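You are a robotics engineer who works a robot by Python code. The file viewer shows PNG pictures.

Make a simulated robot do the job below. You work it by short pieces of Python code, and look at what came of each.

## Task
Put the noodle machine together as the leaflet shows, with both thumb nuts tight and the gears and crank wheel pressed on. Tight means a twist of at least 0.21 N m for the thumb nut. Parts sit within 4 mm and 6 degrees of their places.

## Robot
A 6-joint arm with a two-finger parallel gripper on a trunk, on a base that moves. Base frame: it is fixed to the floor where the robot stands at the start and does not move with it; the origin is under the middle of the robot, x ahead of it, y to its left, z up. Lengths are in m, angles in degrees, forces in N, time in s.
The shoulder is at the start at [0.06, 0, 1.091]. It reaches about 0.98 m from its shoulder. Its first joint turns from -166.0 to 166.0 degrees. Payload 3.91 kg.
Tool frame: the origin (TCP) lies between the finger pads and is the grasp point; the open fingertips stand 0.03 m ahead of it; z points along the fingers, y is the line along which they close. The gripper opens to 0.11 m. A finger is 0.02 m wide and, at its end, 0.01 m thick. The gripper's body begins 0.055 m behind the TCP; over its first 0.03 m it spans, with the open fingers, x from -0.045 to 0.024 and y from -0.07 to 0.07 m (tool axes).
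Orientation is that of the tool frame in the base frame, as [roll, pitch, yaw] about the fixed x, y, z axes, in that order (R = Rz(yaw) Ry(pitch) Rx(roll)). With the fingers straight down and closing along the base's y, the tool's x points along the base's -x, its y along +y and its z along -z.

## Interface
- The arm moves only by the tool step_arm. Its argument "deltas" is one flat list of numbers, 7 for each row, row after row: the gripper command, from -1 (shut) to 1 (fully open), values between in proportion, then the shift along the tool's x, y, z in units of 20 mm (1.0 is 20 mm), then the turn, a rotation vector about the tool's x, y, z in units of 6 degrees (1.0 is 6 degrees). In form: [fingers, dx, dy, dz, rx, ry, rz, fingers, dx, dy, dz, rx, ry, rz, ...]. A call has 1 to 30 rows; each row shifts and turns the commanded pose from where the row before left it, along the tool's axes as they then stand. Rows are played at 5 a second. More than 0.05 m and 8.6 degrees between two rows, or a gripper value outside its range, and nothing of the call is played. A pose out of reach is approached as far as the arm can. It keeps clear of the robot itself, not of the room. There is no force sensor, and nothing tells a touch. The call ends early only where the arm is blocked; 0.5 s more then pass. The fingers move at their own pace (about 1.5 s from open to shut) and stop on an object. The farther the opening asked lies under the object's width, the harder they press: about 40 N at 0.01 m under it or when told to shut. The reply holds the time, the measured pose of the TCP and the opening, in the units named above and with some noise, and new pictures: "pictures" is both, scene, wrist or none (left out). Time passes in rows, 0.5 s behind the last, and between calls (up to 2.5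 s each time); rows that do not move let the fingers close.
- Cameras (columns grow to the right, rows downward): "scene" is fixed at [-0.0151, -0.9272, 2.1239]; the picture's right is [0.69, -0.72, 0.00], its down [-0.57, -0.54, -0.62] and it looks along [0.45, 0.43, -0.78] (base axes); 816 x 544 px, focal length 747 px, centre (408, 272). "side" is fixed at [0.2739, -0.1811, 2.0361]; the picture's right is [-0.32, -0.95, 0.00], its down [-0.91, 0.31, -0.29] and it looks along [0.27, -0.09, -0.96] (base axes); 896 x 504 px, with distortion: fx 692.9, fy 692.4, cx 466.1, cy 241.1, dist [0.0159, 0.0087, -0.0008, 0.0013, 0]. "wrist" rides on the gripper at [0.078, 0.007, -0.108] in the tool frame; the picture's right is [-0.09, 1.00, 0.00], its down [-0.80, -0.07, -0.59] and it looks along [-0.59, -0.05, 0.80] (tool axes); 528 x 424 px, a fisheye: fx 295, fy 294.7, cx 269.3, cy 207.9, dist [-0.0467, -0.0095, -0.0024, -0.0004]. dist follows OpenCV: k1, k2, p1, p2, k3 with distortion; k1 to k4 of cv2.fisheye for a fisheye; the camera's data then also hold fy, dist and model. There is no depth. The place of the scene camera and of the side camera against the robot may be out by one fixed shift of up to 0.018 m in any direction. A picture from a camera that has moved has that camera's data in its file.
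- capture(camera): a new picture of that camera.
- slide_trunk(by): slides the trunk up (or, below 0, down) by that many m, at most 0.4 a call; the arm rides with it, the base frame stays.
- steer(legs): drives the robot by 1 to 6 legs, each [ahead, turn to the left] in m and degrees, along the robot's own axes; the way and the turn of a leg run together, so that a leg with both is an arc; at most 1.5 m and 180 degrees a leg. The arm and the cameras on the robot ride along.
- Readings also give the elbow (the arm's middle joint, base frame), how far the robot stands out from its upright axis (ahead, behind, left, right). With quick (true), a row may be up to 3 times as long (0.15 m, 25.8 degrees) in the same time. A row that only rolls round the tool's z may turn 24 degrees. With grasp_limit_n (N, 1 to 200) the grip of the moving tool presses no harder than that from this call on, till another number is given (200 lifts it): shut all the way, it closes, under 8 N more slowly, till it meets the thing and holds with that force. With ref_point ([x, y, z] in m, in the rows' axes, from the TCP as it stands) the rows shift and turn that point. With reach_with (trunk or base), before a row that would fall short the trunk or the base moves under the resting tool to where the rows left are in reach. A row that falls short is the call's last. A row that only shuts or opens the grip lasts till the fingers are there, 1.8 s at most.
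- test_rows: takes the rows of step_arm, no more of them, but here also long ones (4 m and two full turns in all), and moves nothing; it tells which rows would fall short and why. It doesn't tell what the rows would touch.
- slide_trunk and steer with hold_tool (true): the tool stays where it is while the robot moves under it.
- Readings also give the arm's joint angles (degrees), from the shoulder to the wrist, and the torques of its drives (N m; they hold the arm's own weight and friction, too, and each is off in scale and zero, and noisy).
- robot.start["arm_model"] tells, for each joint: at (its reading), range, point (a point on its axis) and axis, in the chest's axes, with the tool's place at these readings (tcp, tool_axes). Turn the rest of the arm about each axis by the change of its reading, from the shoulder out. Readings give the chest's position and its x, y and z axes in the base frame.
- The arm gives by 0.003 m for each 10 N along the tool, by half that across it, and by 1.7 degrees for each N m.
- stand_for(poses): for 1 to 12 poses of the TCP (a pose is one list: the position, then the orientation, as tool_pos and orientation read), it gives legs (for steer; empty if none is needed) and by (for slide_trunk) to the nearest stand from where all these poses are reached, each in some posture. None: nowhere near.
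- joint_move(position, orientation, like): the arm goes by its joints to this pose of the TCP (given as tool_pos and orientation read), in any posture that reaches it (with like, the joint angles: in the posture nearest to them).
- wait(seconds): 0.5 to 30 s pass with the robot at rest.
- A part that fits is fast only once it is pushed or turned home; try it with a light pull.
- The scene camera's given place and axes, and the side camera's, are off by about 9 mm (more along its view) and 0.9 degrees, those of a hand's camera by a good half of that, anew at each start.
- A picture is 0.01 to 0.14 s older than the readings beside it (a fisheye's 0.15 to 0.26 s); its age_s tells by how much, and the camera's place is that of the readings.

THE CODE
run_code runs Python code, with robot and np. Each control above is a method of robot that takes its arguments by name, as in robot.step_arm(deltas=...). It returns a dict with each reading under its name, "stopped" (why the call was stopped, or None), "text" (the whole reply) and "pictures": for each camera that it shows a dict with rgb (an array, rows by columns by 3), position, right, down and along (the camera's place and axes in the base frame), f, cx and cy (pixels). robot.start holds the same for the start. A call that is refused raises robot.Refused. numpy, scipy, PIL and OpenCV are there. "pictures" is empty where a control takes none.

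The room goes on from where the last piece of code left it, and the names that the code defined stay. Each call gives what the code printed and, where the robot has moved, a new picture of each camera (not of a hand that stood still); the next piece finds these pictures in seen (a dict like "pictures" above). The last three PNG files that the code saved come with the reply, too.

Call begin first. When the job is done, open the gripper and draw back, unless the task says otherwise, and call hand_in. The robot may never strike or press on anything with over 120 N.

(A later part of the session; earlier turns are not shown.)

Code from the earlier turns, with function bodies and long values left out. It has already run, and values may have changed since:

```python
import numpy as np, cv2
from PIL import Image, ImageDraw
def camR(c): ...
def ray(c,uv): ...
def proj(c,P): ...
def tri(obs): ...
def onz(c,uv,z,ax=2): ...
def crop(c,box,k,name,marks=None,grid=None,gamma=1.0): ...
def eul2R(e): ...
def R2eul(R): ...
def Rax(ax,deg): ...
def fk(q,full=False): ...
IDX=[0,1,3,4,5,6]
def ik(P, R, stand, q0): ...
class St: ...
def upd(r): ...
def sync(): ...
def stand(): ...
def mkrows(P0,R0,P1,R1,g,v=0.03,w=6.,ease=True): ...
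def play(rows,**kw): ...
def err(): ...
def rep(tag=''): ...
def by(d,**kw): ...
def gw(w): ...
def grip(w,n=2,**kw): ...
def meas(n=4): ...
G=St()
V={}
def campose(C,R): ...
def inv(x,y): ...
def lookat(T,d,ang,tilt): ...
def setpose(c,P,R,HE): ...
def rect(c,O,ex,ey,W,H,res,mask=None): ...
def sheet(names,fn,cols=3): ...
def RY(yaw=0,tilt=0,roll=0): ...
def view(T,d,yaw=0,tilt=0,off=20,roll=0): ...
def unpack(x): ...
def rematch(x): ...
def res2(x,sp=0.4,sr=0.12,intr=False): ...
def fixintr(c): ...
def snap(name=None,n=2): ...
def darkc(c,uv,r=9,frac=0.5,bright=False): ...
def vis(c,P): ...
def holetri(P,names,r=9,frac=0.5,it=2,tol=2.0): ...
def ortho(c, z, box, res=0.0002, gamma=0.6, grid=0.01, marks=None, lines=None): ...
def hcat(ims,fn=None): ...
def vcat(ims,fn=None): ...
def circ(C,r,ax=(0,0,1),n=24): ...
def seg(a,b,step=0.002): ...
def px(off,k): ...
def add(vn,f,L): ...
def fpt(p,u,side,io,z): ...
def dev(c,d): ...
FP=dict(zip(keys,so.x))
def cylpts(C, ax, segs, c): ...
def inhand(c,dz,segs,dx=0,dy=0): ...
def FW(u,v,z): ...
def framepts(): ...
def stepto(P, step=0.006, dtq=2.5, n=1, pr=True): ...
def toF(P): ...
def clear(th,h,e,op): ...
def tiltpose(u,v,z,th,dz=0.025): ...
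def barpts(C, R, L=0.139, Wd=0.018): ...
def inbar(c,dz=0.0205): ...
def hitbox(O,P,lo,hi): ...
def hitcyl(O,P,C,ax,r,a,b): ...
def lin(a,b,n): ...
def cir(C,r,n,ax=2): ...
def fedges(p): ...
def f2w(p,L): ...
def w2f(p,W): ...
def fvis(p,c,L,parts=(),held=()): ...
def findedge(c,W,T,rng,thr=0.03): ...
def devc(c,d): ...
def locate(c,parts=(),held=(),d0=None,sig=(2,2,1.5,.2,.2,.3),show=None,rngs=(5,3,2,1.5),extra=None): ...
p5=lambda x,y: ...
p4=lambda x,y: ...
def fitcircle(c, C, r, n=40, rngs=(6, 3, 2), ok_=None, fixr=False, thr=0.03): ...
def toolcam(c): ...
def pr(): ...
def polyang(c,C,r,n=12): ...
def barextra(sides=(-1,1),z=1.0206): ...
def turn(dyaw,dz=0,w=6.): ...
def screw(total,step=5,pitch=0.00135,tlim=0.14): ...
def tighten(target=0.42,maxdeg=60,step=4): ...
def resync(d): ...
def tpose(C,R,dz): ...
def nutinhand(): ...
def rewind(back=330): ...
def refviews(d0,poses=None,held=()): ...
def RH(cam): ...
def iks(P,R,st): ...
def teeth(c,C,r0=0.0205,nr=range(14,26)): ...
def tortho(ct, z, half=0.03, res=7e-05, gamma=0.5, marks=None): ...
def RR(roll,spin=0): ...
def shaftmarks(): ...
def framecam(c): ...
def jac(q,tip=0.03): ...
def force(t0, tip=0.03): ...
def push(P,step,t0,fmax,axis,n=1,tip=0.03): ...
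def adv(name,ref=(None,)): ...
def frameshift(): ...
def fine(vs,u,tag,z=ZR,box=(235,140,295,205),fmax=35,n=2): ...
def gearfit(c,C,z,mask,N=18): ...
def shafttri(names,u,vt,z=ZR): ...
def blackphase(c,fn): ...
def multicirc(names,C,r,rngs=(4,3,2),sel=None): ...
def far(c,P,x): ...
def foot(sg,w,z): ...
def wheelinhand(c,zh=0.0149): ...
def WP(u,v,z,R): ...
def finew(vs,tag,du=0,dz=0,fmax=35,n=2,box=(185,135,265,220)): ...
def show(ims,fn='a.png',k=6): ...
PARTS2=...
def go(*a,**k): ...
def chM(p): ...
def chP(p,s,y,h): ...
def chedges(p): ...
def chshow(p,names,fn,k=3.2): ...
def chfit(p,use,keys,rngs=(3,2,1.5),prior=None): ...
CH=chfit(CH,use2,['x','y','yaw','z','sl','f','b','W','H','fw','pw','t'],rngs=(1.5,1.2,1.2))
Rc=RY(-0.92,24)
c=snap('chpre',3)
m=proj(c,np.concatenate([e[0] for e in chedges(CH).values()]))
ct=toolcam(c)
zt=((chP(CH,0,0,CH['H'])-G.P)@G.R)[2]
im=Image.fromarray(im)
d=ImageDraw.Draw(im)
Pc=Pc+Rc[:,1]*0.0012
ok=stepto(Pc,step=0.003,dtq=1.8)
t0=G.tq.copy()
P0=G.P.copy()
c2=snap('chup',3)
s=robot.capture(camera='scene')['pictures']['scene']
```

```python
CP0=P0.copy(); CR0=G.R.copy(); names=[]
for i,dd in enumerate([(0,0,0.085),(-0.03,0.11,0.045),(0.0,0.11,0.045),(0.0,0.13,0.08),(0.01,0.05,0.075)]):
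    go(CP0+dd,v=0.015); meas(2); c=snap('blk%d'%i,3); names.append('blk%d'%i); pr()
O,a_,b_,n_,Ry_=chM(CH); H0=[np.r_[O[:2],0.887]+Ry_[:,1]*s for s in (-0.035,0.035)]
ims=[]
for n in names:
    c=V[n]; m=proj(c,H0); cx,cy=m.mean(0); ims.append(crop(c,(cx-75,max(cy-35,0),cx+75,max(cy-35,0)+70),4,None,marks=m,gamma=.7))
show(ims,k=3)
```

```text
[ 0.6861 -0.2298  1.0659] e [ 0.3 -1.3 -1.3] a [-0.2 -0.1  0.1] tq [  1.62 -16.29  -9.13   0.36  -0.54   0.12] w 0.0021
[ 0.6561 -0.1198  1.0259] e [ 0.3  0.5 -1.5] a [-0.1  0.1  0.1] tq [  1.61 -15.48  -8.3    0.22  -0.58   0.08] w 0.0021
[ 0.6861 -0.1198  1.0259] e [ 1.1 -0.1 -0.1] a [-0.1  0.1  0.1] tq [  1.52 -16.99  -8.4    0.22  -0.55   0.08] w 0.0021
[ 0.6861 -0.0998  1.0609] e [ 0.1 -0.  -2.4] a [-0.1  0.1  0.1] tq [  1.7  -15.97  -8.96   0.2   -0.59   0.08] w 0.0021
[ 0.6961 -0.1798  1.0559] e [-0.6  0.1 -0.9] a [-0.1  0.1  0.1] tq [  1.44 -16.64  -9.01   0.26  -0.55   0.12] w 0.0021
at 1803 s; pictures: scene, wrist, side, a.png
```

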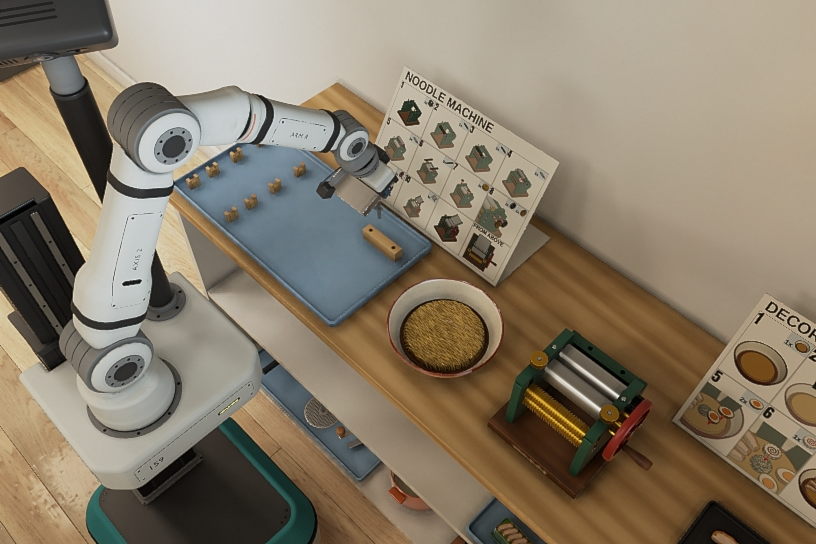

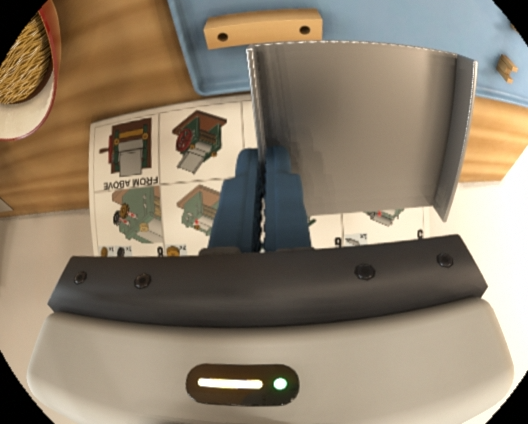

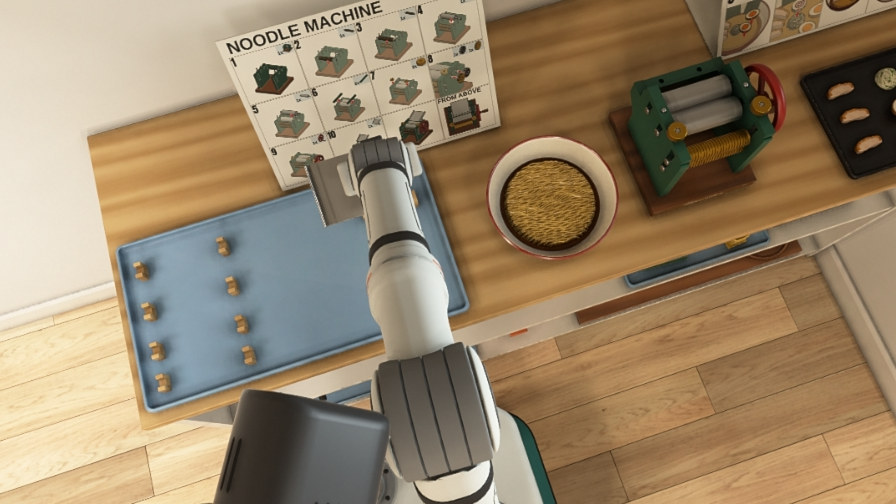

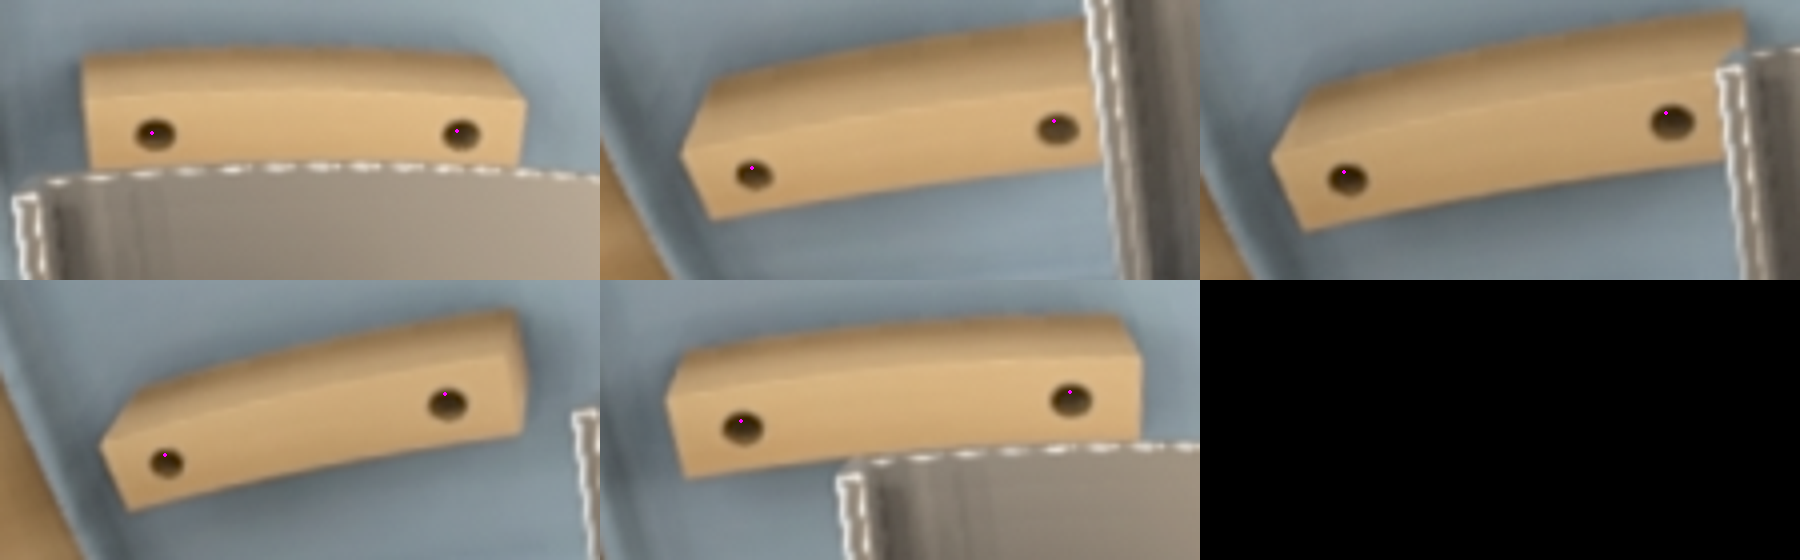

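```python
def holes(names,H0,zfix=None):
    out=[]
    for h in H0:
        obs=[]; L=[]
        for n in names:
            c=V[n]; C,r,k,m=fitcircle(c,h,0.004,n=24,rngs=(4,3,2)); L.append(np.r_[C[:2]*1000,r*1000,k].round(1))
            if 0.0033<r<0.005 and k>18: obs.append((c,proj(c,C)))
        P,res=tri(obs); print(np.array(L)); print('tri',P.round(4),res); out.append((P,np.array(L)))
    return out
HBk=holes(names,[h+[0.001,0.001,0] for h in H0]); print(CP0,CR0, err()[1])
```

```text
[[ 700.7 -211.7    4.1   24. ]
 [ 702.3 -212.9    4.    24. ]
 [ 702.3 -212.5    4.1   24. ]
 [ 702.6 -213.     4.    24. ]
 [ 702.  -212.6    4.1   24. ]]
tri [ 0.701  -0.2119  0.8887] [array([-0.1,  1. ]), array([ 0.1, -0. ]), array([-0.4, -0.1]), array([-0. , -0.6]), array([ 0.4, -0.2])]
[[ 701.9 -141.3    4.1   24. ]
 [ 703.5 -142.3    4.2   24. ]
 [ 703.5 -141.9    4.2   24. ]
 [ 703.9 -142.5    4.1   24. ]
 [ 703.2 -142.3    4.1   24. ]]
tri [ 0.7021 -0.142   0.8889] [array([-0.2,  1. ]), array([0. , 0.1]), array([-0.5, -0.2]), array([-0. , -0.8]), array([ 0.6, -0.2])]
[ 0.6861 -0.2298  0.9809] [[-0.9134  0.0161  0.4067]
 [ 0.0147  0.9999 -0.0065]
 [-0.4067  0.     -0.9135]] [-0.0899  0.1014  0.0794]
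at 1803 s; pictures: none, as the robot has not moved
```

```python
go([0.68,-0.19,1.12],v=0.02); go([0.67,-0.19,1.20],v=0.02); rep()
r=upd(robot.steer(legs=[[0.57,0]])); meas(4); sync(); print(stand()); rep()
HF=[FW(FP['hu'],s*FP['hv'],FP['zc']) for s in (-1,1)]; print(HF)
OFF=np.array([0.0160,0.0527,-0.0925])
CT=np.mean(HF,0)-OFF; print('target',CT)
go(CT+[0,0,0.11],CR0,v=0.015); meas(2); pr(); c=snap('xb_a',3)
crop(c,(130,0,490,255),3,'a.png',marks=proj(c,HF),gamma=.6)
```

```text
cmd [ 0.67 -0.19  1.2 ] err mm [ 0.7  0.9 -0.5] deg [-0.09  0.1   0.08] w 0.0021 q [-86.  12.   0.  98.   3.  47.  -6.] tq [  1.38 -13.46  -0.65 -10.38   0.27  -0.53   0.12]
(0.0999, -0.6539, -91.9, 1.0908)
 cmd [ 0.6552 -0.7669  1.1997] err mm [0. 0. 0.] deg [0. 0. 0.] w 0.0021 q [-86.  12.   0.  98.   3.  47.  -6.] tq [  1.6  -13.9   -0.42 -10.36   0.32  -0.54   0.08]
[array([ 0.7244, -0.7523,  0.9794]), array([ 0.7255, -0.6822,  0.9794])]
target [ 0.7089 -0.77    1.0719]
[ 0.7089 -0.77    1.1819] e [-0.3  2.6 -1.5] a [-0.  -0.  -0.3] tq [  1.44 -16.69 -10.46   0.36  -0.54   0.08] w 0.0021
at 1815 s; pictures: scene, wrist, side, a.png
```

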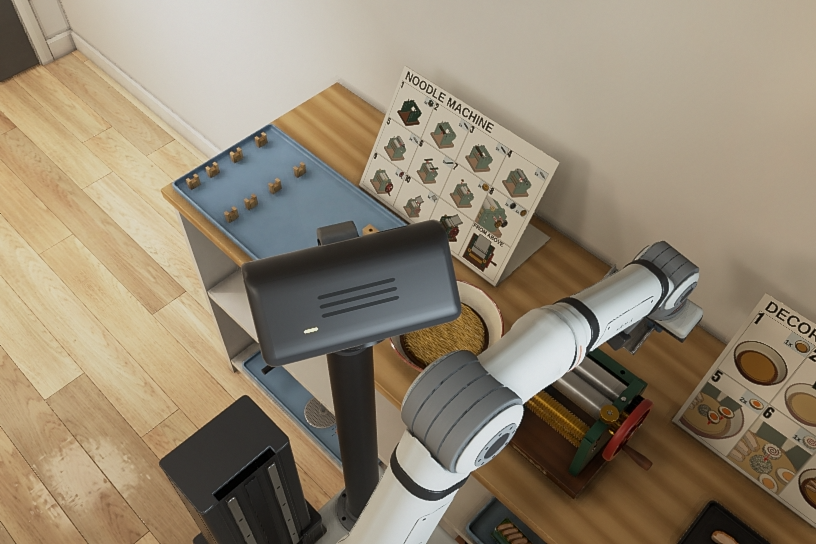

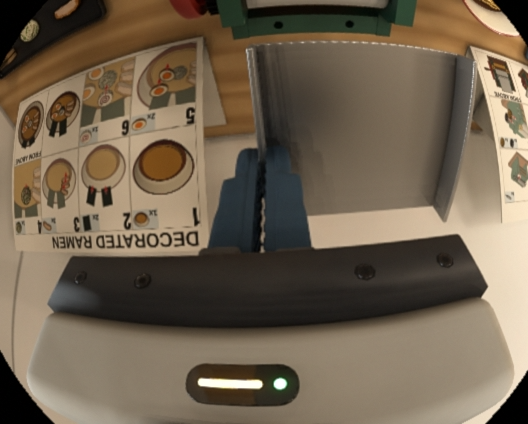

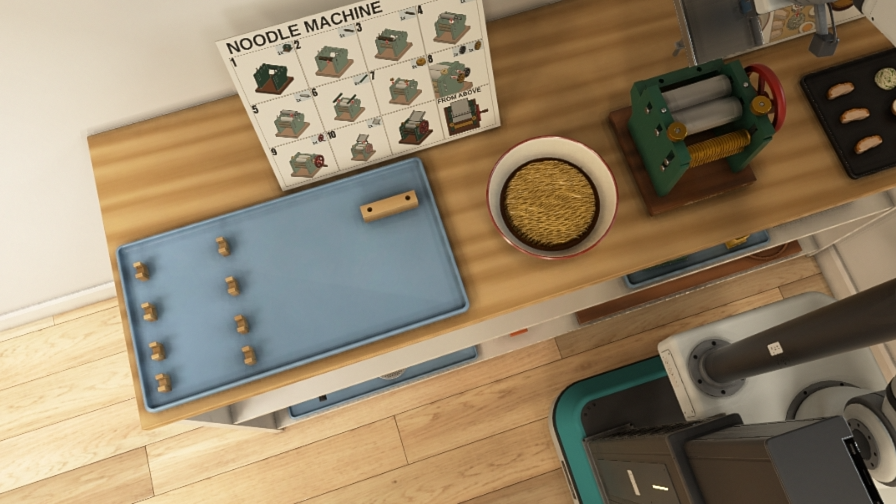

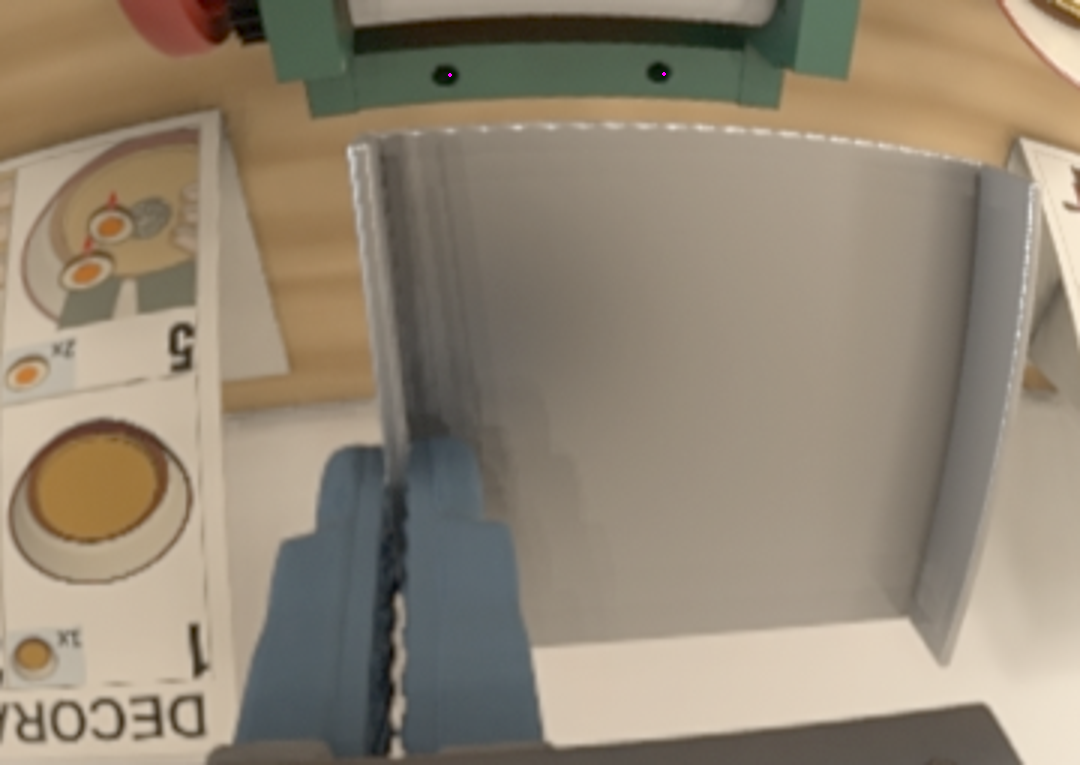

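```python
names2=[]; DD=[(0,0,0.085),(0.01,0.05,0.075),(0.0,0.13,0.08),(0.0,0.11,0.047)]
for i,dd in enumerate(DD):
    go(CT+dd,v=0.015); meas(2); c=snap('xb%d'%i,3); names2.append('xb%d'%i); pr()
go(CT+[0,0.11,0.08],v=0.015); go(CT+[0,0,0.085],v=0.015); meas(2); c=snap('xb4',3); names2.append('xb4'); pr()
HFm=holes(names2,[h+[0,-0.001,0] for h in HF])
# matched differences (block views 0,4,3,2,0), block top taken at z=0.888
blk=['blk0','blk4','blk3','blk2','blk0']
D=[]
for nb,nx in zip(blk,names2):
    row=[]
    for hb,hf in zip(H0,HF):
        Cb=fitcircle(V[nb],np.r_[hb[:2]+0.001,0.888],0.004,n=24,rngs=(4,3,2))[0]; Cf=fitcircle(V[nx],hf+[0,-0.001,0],0.004,n=24,rngs=(4,3,2))[0]
        row.append((Cf-Cb)+CP0-CT)
    D.append(np.array(row)*1000); print(nx,np.round(D[-1].ravel(),1))
```

```text
[ 0.7089 -0.77    1.1569] e [-0.8  1.5 -0.1] a [-0.  -0.  -0.3] tq [  1.5  -16.67 -10.38   0.35  -0.55   0.12] w 0.0021
[ 0.7189 -0.72    1.1469] e [ 0.2  0.8 -1.3] a [-0.  -0.  -0.3] tq [  1.52 -17.26 -10.11   0.26  -0.56   0.08] w 0.0021
[ 0.7089 -0.64    1.1519] e [ 0.8  0.3 -0.6] a [-0.  -0.  -0.3] tq [  1.8  -16.84 -10.23   0.16  -0.58   0.1 ] w 0.0021
[ 0.7089 -0.66    1.1189] e [0.4 1.  1.2] a [-0.  -0.  -0.3] tq [  1.46 -17.3   -9.96   0.2   -0.58   0.08] w 0.0021
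[ 0.7089 -0.77    1.1569] e [-0.1  0.5 -1.3] a [-0.  -0.  -0.3] tq [  1.56 -16.76 -10.1    0.32  -0.56   0.1 ] w 0.0021
[[ 724.6 -753.5    4.1   24. ]
 [ 725.6 -754.     4.1   24. ]
 [ 725.  -753.9    4.    24. ]
 [ 724.8 -753.8    4.    24. ]
 [ 724.4 -753.5    4.1   24. ]]
tri [ 0.7246 -0.7536  0.98  ] [array([-0.1,  0.3]), array([ 0.2, -0.7]), array([-0. , -0.1]), array([-0. ,  0.1]), array([-0. ,  0.4])]
[[ 725.1 -683.4    4.1   24. ]
 [ 726.3 -683.7    4.1   24. ]
 [ 725.7 -683.6    4.    24. ]
 [ 725.3 -683.8    4.1   24. ]
 [ 725.  -683.3    4.    24. ]]
tri [ 0.7252 -0.6836  0.9799] [array([-0. ,  0.3]), array([ 0.1, -0.8]), array([-0.2, -0.1]), array([0.2, 0.2]), array([-0.1,  0.4])]
xb0 [ 1.6 -1.5  0.4  0.9 -1.6  0.4]
xb1 [ 1.3 -1.3  0.4  0.8 -1.1  0.4]
xb2 [ 0.1 -1.1  0.4 -0.5 -1.   0.4]
xb3 [ 0.4 -1.6  0.4 -0.4 -1.8  0.4]
xb4 [ 1.4 -1.5  0.4  0.9 -1.5  0.4]
at 1831 s; pictures: scene, wrist, side
```

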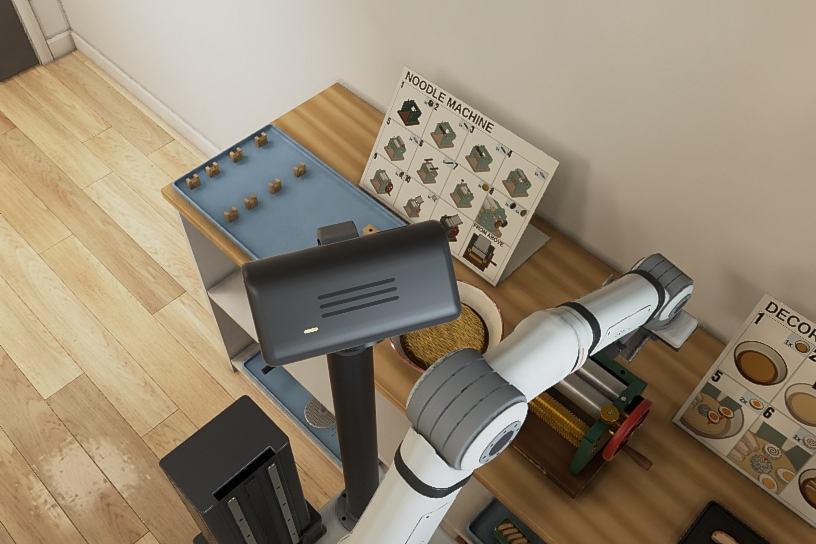

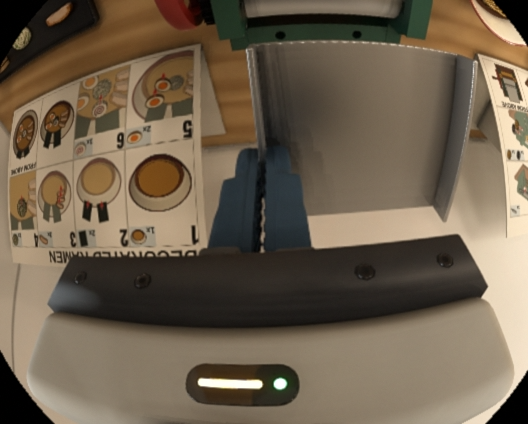

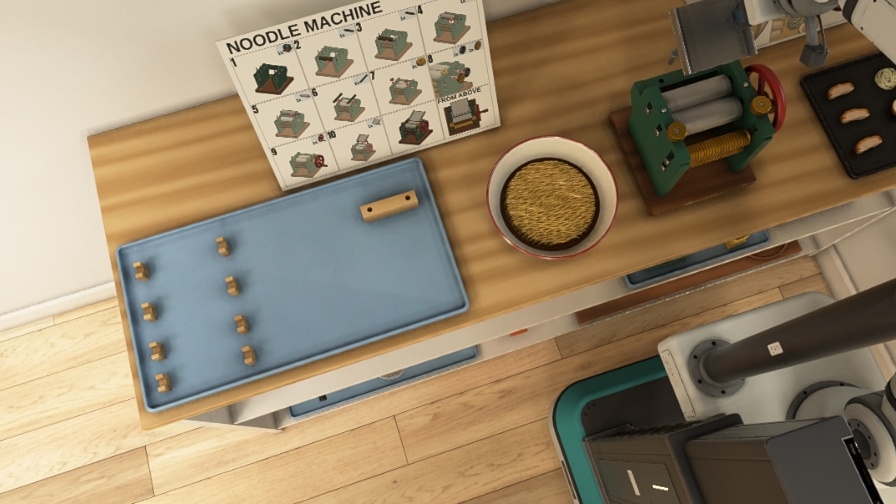

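```python
CT2=CT+[0.0008,-0.0014,0.0004]
go(CT2+[0,0,0.05],v=0.008); go(CT2+[0,0,0.034],v=0.004); meas(3); t0=G.tq.copy()
s=robot.capture(camera='side')['pictures']['side']; ims=[crop(s,(650,10,790,120),5,None,gamma=.7)]
for dz in np.arange(0.032,-0.0041,-0.002):
    go(CT2+[0,0,dz],v=0.002); meas(1); F=force(t0,0.11); e,a=err(); print(round(dz,3),'F',F.round(1),'e',e.round(1),'a',a.round(1),'dtq',(G.tq-t0)[IDX].round(2),G.w)
    if F[2]<-4.5 or np.hypot(F[0],F[1])>5: print('stop'); break
c=snap('chin',3)
s=robot.capture(camera='side')['pictures']['side']; ims.append(crop(s,(650,10,790,120),5,None,gamma=.7)); hcat(ims,'b.png')
hcat([crop(x,(200,0,490,255),3.1,None,gamma=.7) for x in (V['chup'],c)],'a.png')
```

```text
0.032 F [ 0.3 -0.1 -0.7] e [ 0.2  1.7 -1.4] a [-0.  -0.  -0.3] dtq [ 0.09  0.62 -0.09 -0.01  0.   -0.02] 0.0021
0.03 F [-0.2  0.1  0.3] e [-0.5  0.5 -1. ] a [-0.  -0.  -0.3] dtq [ 0.05 -0.28  0.04  0.03  0.   -0.  ] 0.0021
0.028 F [-0.1  0.2  0. ] e [ 0.1  0.4 -1. ] a [-0.  -0.  -0.3] dtq [-0.24 -0.01  0.05  0.02  0.04 -0.  ] 0.0021
0.026 F [ 0.4 -0.  -0.9] e [ 0.5  0.1 -0.4] a [ 0.1  0.1 -0.2] dtq [-0.02  0.3   0.56 -0.01 -0.03  0.05] 0.0021
0.024 F [ 0.5  0.2 -0.5] e [ 0.8  1.3 -0.3] a [ 0.1  0.1 -0.1] dtq [ 0.13  0.21  0.13  0.11 -0.09 -0.02] 0.0021
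0.022 F [0.5 0.  0.1] e [ 1.3  1.5 -0.2] a [ 0.1  0.1 -0.1] dtq [-0.01 -0.19 -0.07  0.02 -0.15  0.03] 0.0021
0.02 F [ 0.7 -0.1 -0.1] e [1.3 0.5 0.1] a [ 0.1  0.1 -0.1] dtq [-0.05 -0.07 -0.22 -0.01 -0.2   0.08] 0.0021
0.018 F [ 0.8 -0.1  0.1] e [ 0.1  1.2 -0.2] a [ 0.1  0.3 -0.2] dtq [-0.06 -0.33 -0.11 -0.03 -0.26  0.12] 0.0021
0.016 F [ 0.9 -0.4 -0.2] e [-0.   1.1  0.1] a [ 0.1  0.3 -0.2] dtq [ 0.08 -0.31  0.2  -0.08 -0.27  0.1 ] 0.0021
0.014 F [-0.1  0.2  0.4] e [ 0.1  2.2 -0.4] a [ 0.1  0.1 -0.2] dtq [ 0.   -0.39  0.05  0.06 -0.02 -0.05] 0.0021
0.012 F [0.4 0.2 0.1] e [-0.   1.8 -0.5] a [ 0.2  0.2 -0.1] dtq [ 0.   -0.44  0.26  0.08 -0.16  0.06] 0.0021
0.01 F [0.5 0.2 0.2] e [0.2 1.6 0.5] a [ 0.   0.3 -0.2] dtq [-0.09 -0.35 -0.1   0.08 -0.18  0.09] 0.0021
0.008 F [0.1 0.1 0.2] e [-0.2  0.3 -0.8] a [ 0.   0.1 -0.2] dtq [-0.21 -0.39  0.28  0.   -0.06 -0.02] 0.0021
0.006 F [-0.1  0.2  0. ] e [-0.9  2.1  0. ] a [ 0.1  0.2 -0.1] dtq [ 0.13 -0.24  0.44  0.1   0.01 -0.01] 0.0021
0.004 F [0.2 0.  0.1] e [0.2 1.2 0.3] a [ 0.   0.2 -0.1] dtq [-0.14 -0.37  0.23 -0.02 -0.11  0.07] 0.0021
0.002 F [ 0.6 -0.2 -0. ] e [0.1 0.9 0.2] a [ 0.1  0.2 -0. ] dtq [ 0.14 -0.39  0.25 -0.02 -0.2   0.11] 0.0021
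-0.0 F [ 0.5  0.2 -0.2] e [0.5 0.8 0.5] a [ 0.1  0.2 -0. ] dtq [-0.31 -0.2   0.33  0.02 -0.14  0.03] 0.0021
-0.002 F [-0.2  1.  -4.1] e [-0.7  1.2  1.5] a [ 0.1  0.1 -0.2] dtq [-0.88  2.12  2.96  0.08  0.58  0.07] 0.0021
-0.004 F [ 0.5  0.5 -8. ] e [-0.8  1.1  3.5] a [ 0.2 -0.  -0.3] dtq [-0.58  4.42  4.69 -0.04  0.82  0.05] 0.0021
stop
at 1855 s; pictures: scene, wrist, side, b.png, a.png
```

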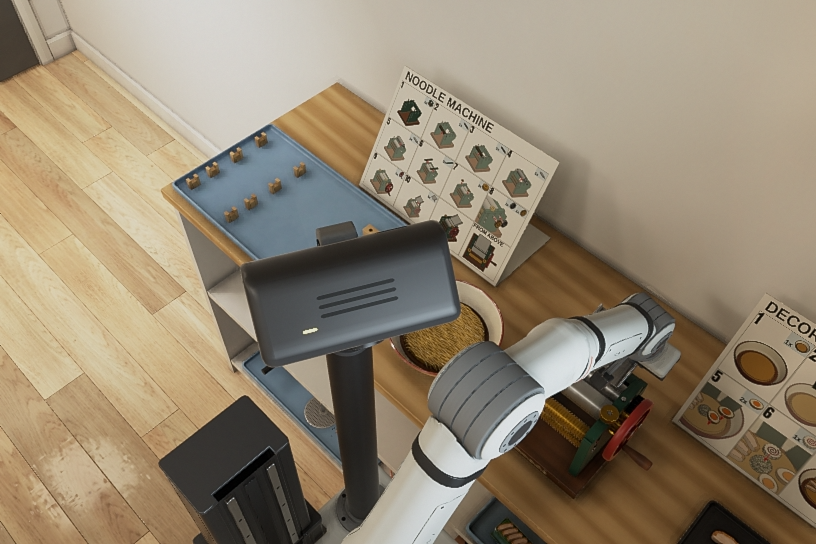

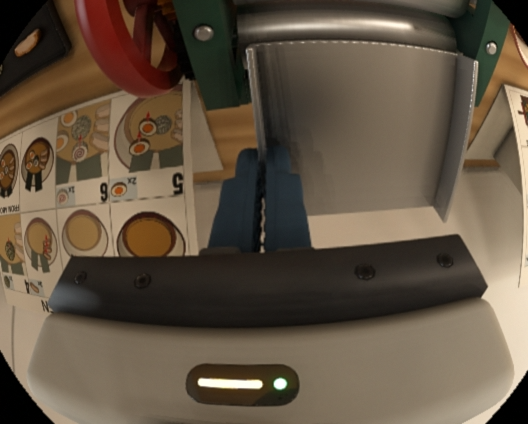

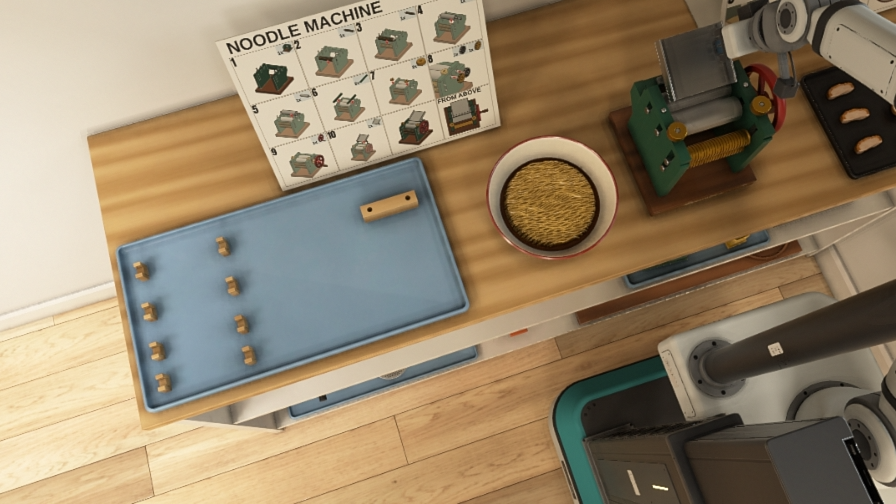

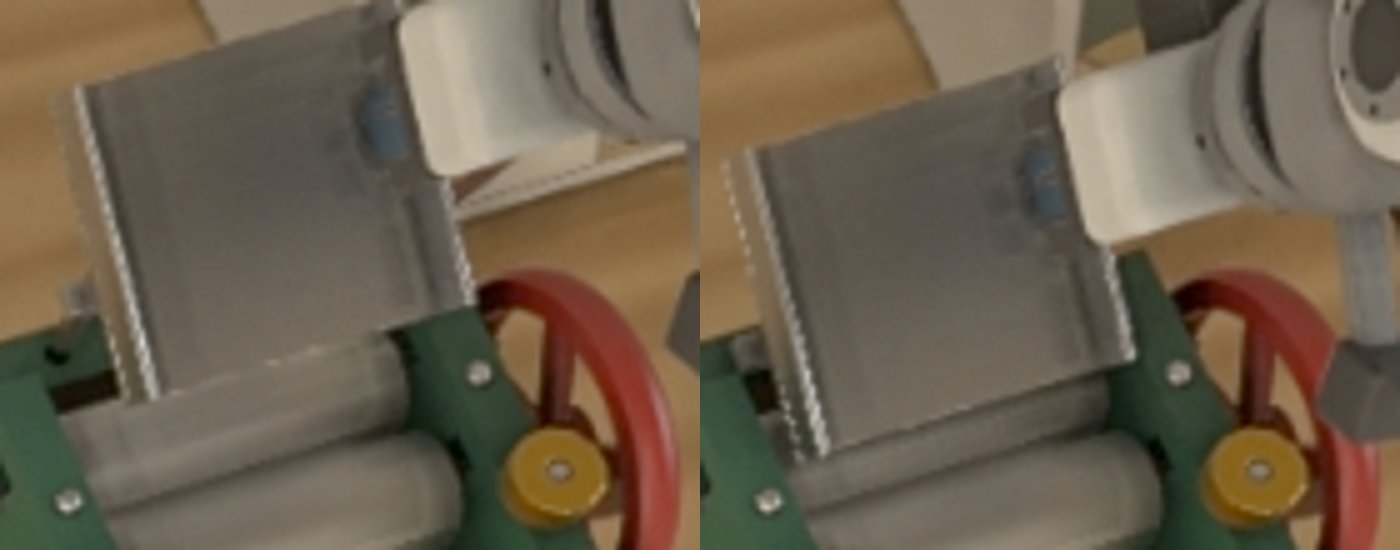

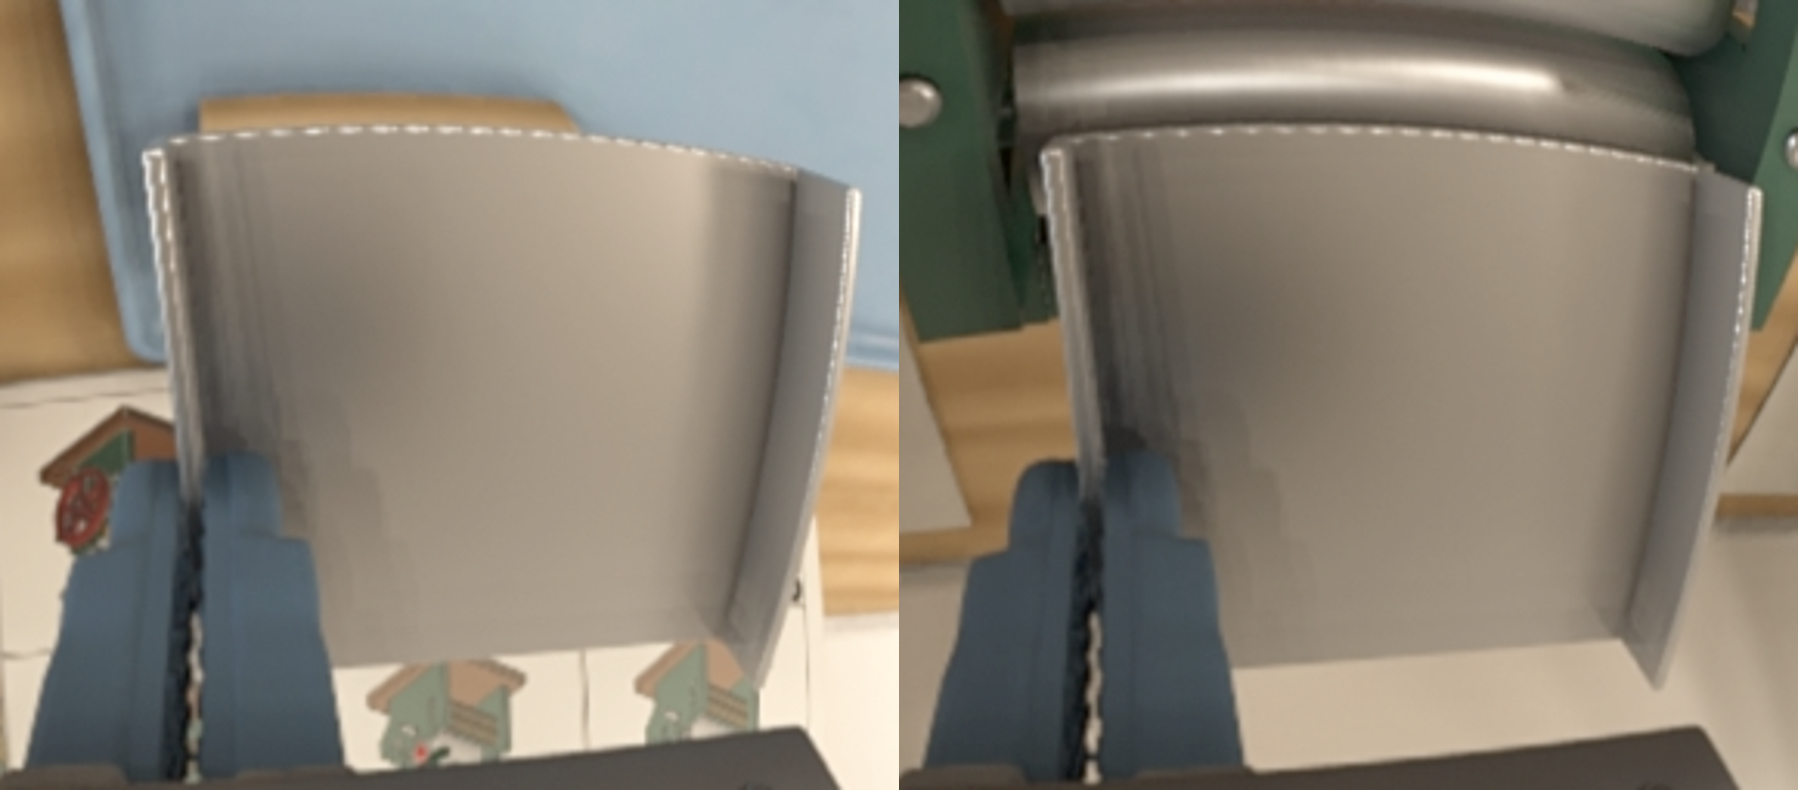

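```python
for dz in (-0.002,-0.0005,0.0005,0.0012,0.002):
    go(CT2+[0,0,dz],v=0.002); meas(2); F=force(t0,0.11); e,a=err(); print(round(dz,4),'F',F.round(1),'act z',(G.mP[2]-CT2[2]).round(4),'dtq',(G.tq-t0)[IDX].round(2),G.w)
    if F[2]>2.5: break
for dz in (0,-0.002,-0.004,-0.001):
    go(CT2+[0,0,dz],v=0.002); meas(2); F=force(t0,0.11); e,a=err(); print(round(dz,4),'F',F.round(1),'act z',(G.mP[2]-CT2[2]).round(4),'dtq',(G.tq-t0)[IDX].round(2),G.w)
```

```text
-0.002 F [-0.1  0.  -4.6] act z -0.0005 dtq [-0.08  2.58  2.88 -0.04  0.57 -0.02] 0.0021
-0.0005 F [-0.3 -0.1 -2.5] act z -0.0005 dtq [ 0.02  1.32  1.87 -0.06  0.37 -0.02] 0.0021
0.0005 F [-0.2 -0.3  0.1] act z -0.0003 dtq [ 0.11 -0.27  0.39 -0.09  0.01 -0.  ] 0.0021
0.0012 F [0.4 0.2 0.1] act z 0.0012 dtq [-0.09 -0.33  0.16  0.06 -0.14  0.06] 0.0021
0.002 F [ 0.6  0.1 -0.3] act z 0.0012 dtq [-0.01 -0.26  0.43  0.04 -0.16  0.04] 0.0021
0 F [ 0.3 -0.6 -0.5] act z 0.0005 dtq [ 0.05 -0.11  0.58 -0.16 -0.1   0.06] 0.0021
-0.002 F [ 0.4 -0.4 -4.2] act z 0.0004 dtq [-0.02  1.9   2.91 -0.14  0.32  0.04] 0.0021
-0.004 F [ 0.7 -0.1 -7.8] act z -0.0002 dtq [-0.24  4.27  4.36 -0.14  0.71  0.01] 0.0021
-0.001 F [-0.3 -0.3 -2.1] act z -0.0002 dtq [ 0.17  0.91  1.89 -0.09  0.3  -0.04] 0.0021
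at 1868 s; pictures: scene, wrist, side
```

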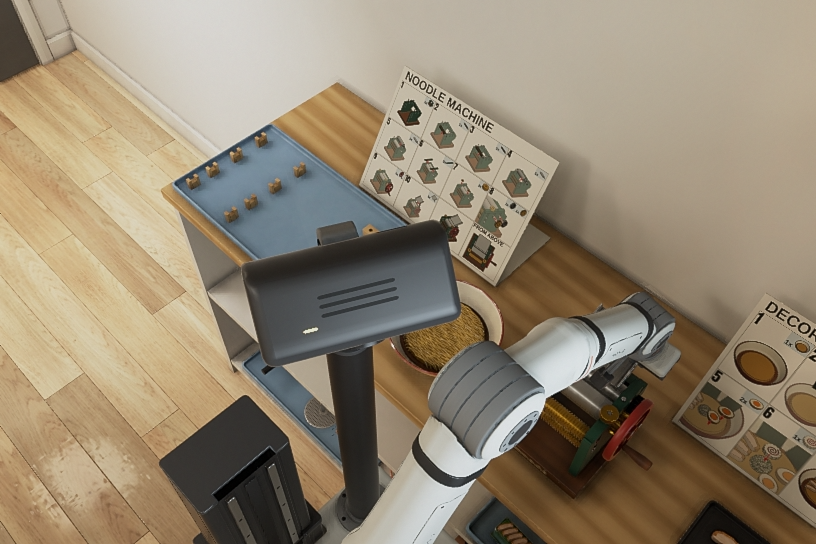

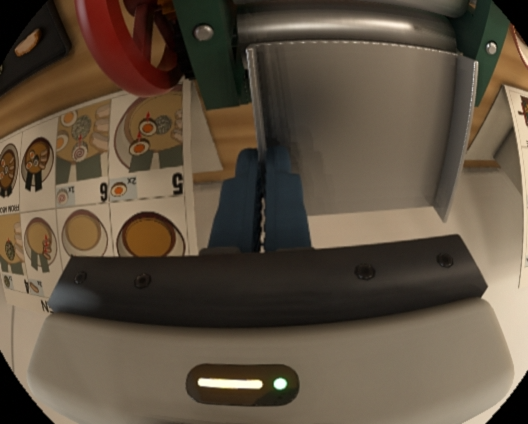

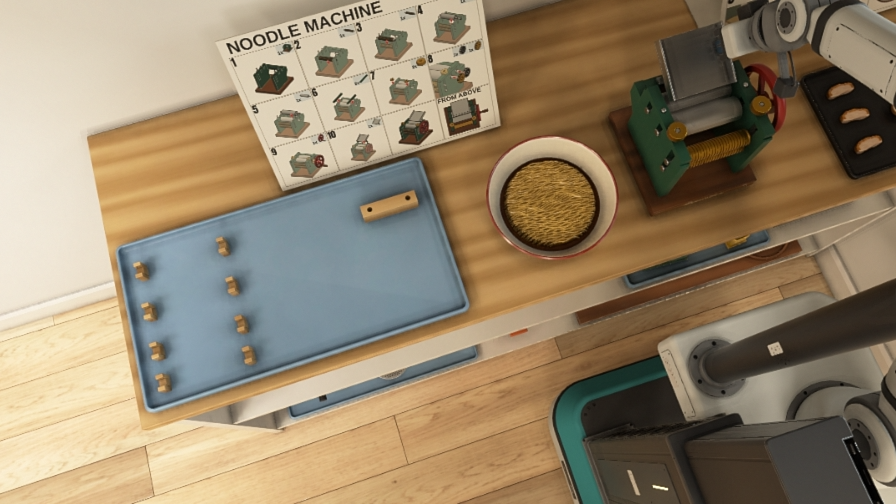

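```python
go(CT2+[0,0,-0.0005],v=0.002)
grip(0.016,n=6); meas(2); pr(); c0=snap('chrel',3); t1=G.tq.copy()
go(G.P-G.R[:,2]*0.025,v=0.004); meas(2); print(force(t1).round(1)); c1=snap('chrel2',3)
go(G.P-G.R[:,2]*0.05,v=0.012)
hcat([crop(x,(200,0,490,255),2.2,None,gamma=.7) for x in (V['chg0'],c0,c1)],'a.png')
```

```text
[ 0.7097 -0.7714  1.0718] e [0.9 2.  0.2] a [ 0.1  0.1 -0.2] tq [  1.62 -16.68  -8.52   0.18  -0.32   0.02] w 0.0164
[ 0.9  0.1 -1.3]
at 1877 s; pictures: scene, wrist, side, a.png
```

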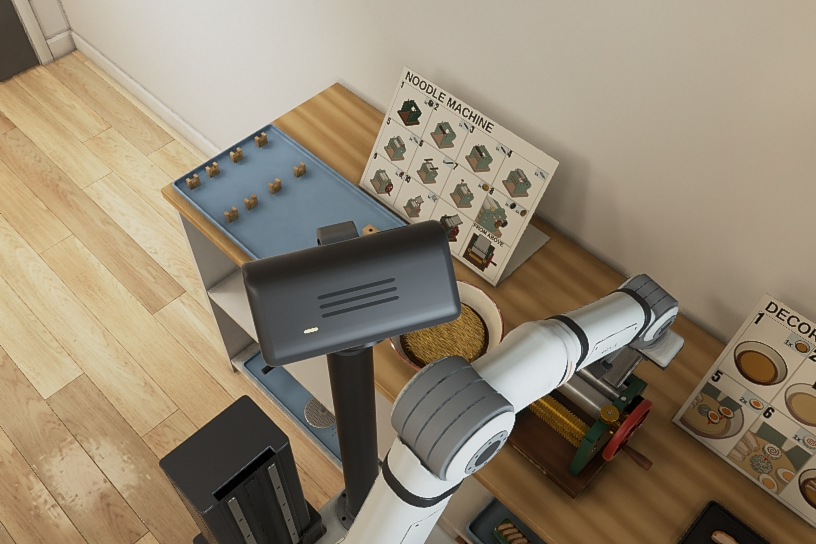

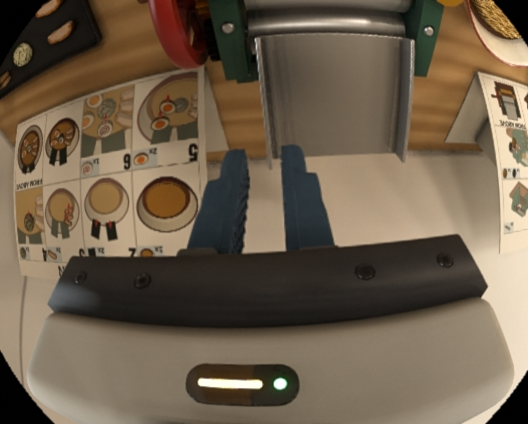

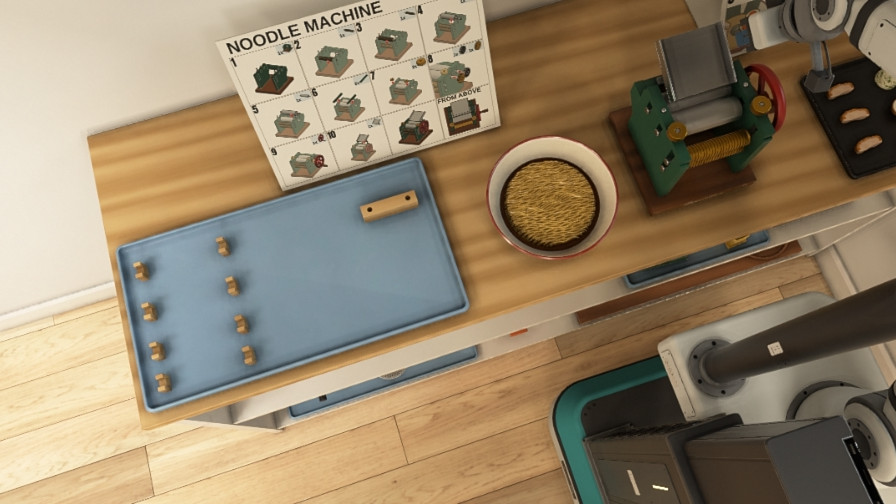

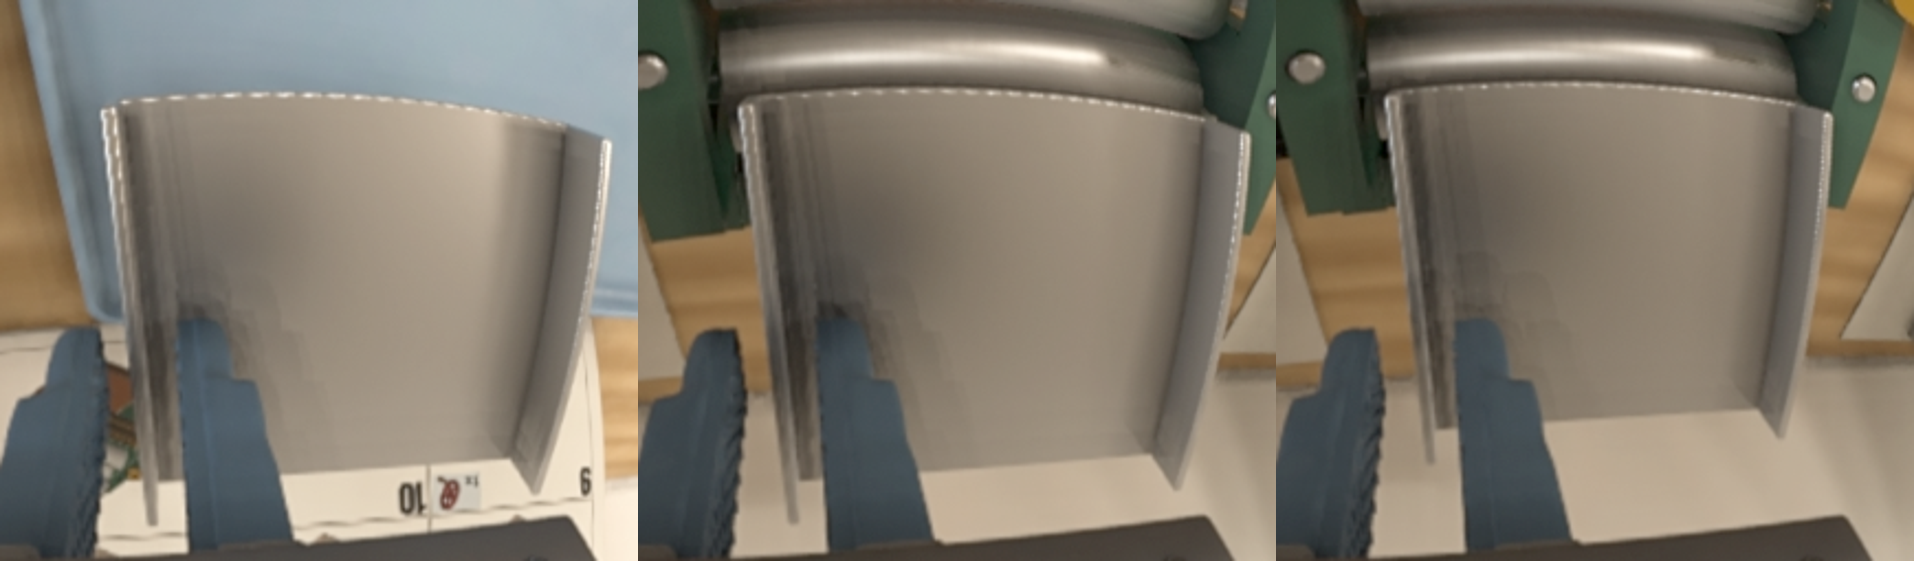

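```python
go(FW(0.0,-0.02,1.19),RR(0),w=5); grip(0.11,n=5)
go(FW(0.03,-0.02,1.17),RR(0)); meas(2); c=snap('fin0',3); pr()
PARTS3=PARTS2+[('b',(0.004,-0.057,0.98),(0.108,0.057,1.08))]
d=locate(c,PARTS3,(),sig=(4,4,4,.3,.3,.4))
go(FW(-0.02,-0.02,1.19),RR(0))
upd(robot.steer(legs=[[-0.22,0]])); meas(3); sync(); print(stand())
go(FW(0.02,0.16,1.17),RY(-90,0),w=8); go(FW(0.02,0.15,1.07),RY(-90,30),w=5,v=0.02); meas(2); pr(); c1=snap('fin1',3)
go(FW(0.02,0.15,1.03),RY(-90,42),w=4,v=0.012); meas(2); pr(); c2=snap('fin2',3)
crop(c,(110,0,430,245),4,'a.png',gamma=.6)
hcat([crop(x,(120,40,420,255),3,None,gamma=.6) for x in (c1,c2)],'b.png')
```

```text
[ 0.6855 -0.7367  1.17  ] e [ 0.8  1.4 -0.3] a [ 0.1  0.3 -0.1] tq [  1.66 -17.66  -8.69   0.12   0.18   0.02] w 0.1099
locate: true-cmd [ 1.11  1.4   1.16  0.02 -0.05 -0.49] sd [0.84 0.88 0.69 0.3  0.31 0.22] n 25 mad 0.26
(0.1075, -0.4349, -91.7, 1.0903)
[ 0.6782 -0.5665  1.07  ] e [1.1 0.4 1.5] a [-0.3 -0.1 -0.1] tq [  1.64 -18.28  -8.01  -0.46   0.38  -0.02] w 0.1099
[ 0.6782 -0.5665  1.03  ] e [ 1.  -0.9  0.1] a [ 0.4  0.1 -0.4] tq [  1.64 -18.9   -7.44  -0.65   0.63   0.04] w 0.1099
at 1897 s; pictures: scene, wrist, side, a.png, b.png
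```

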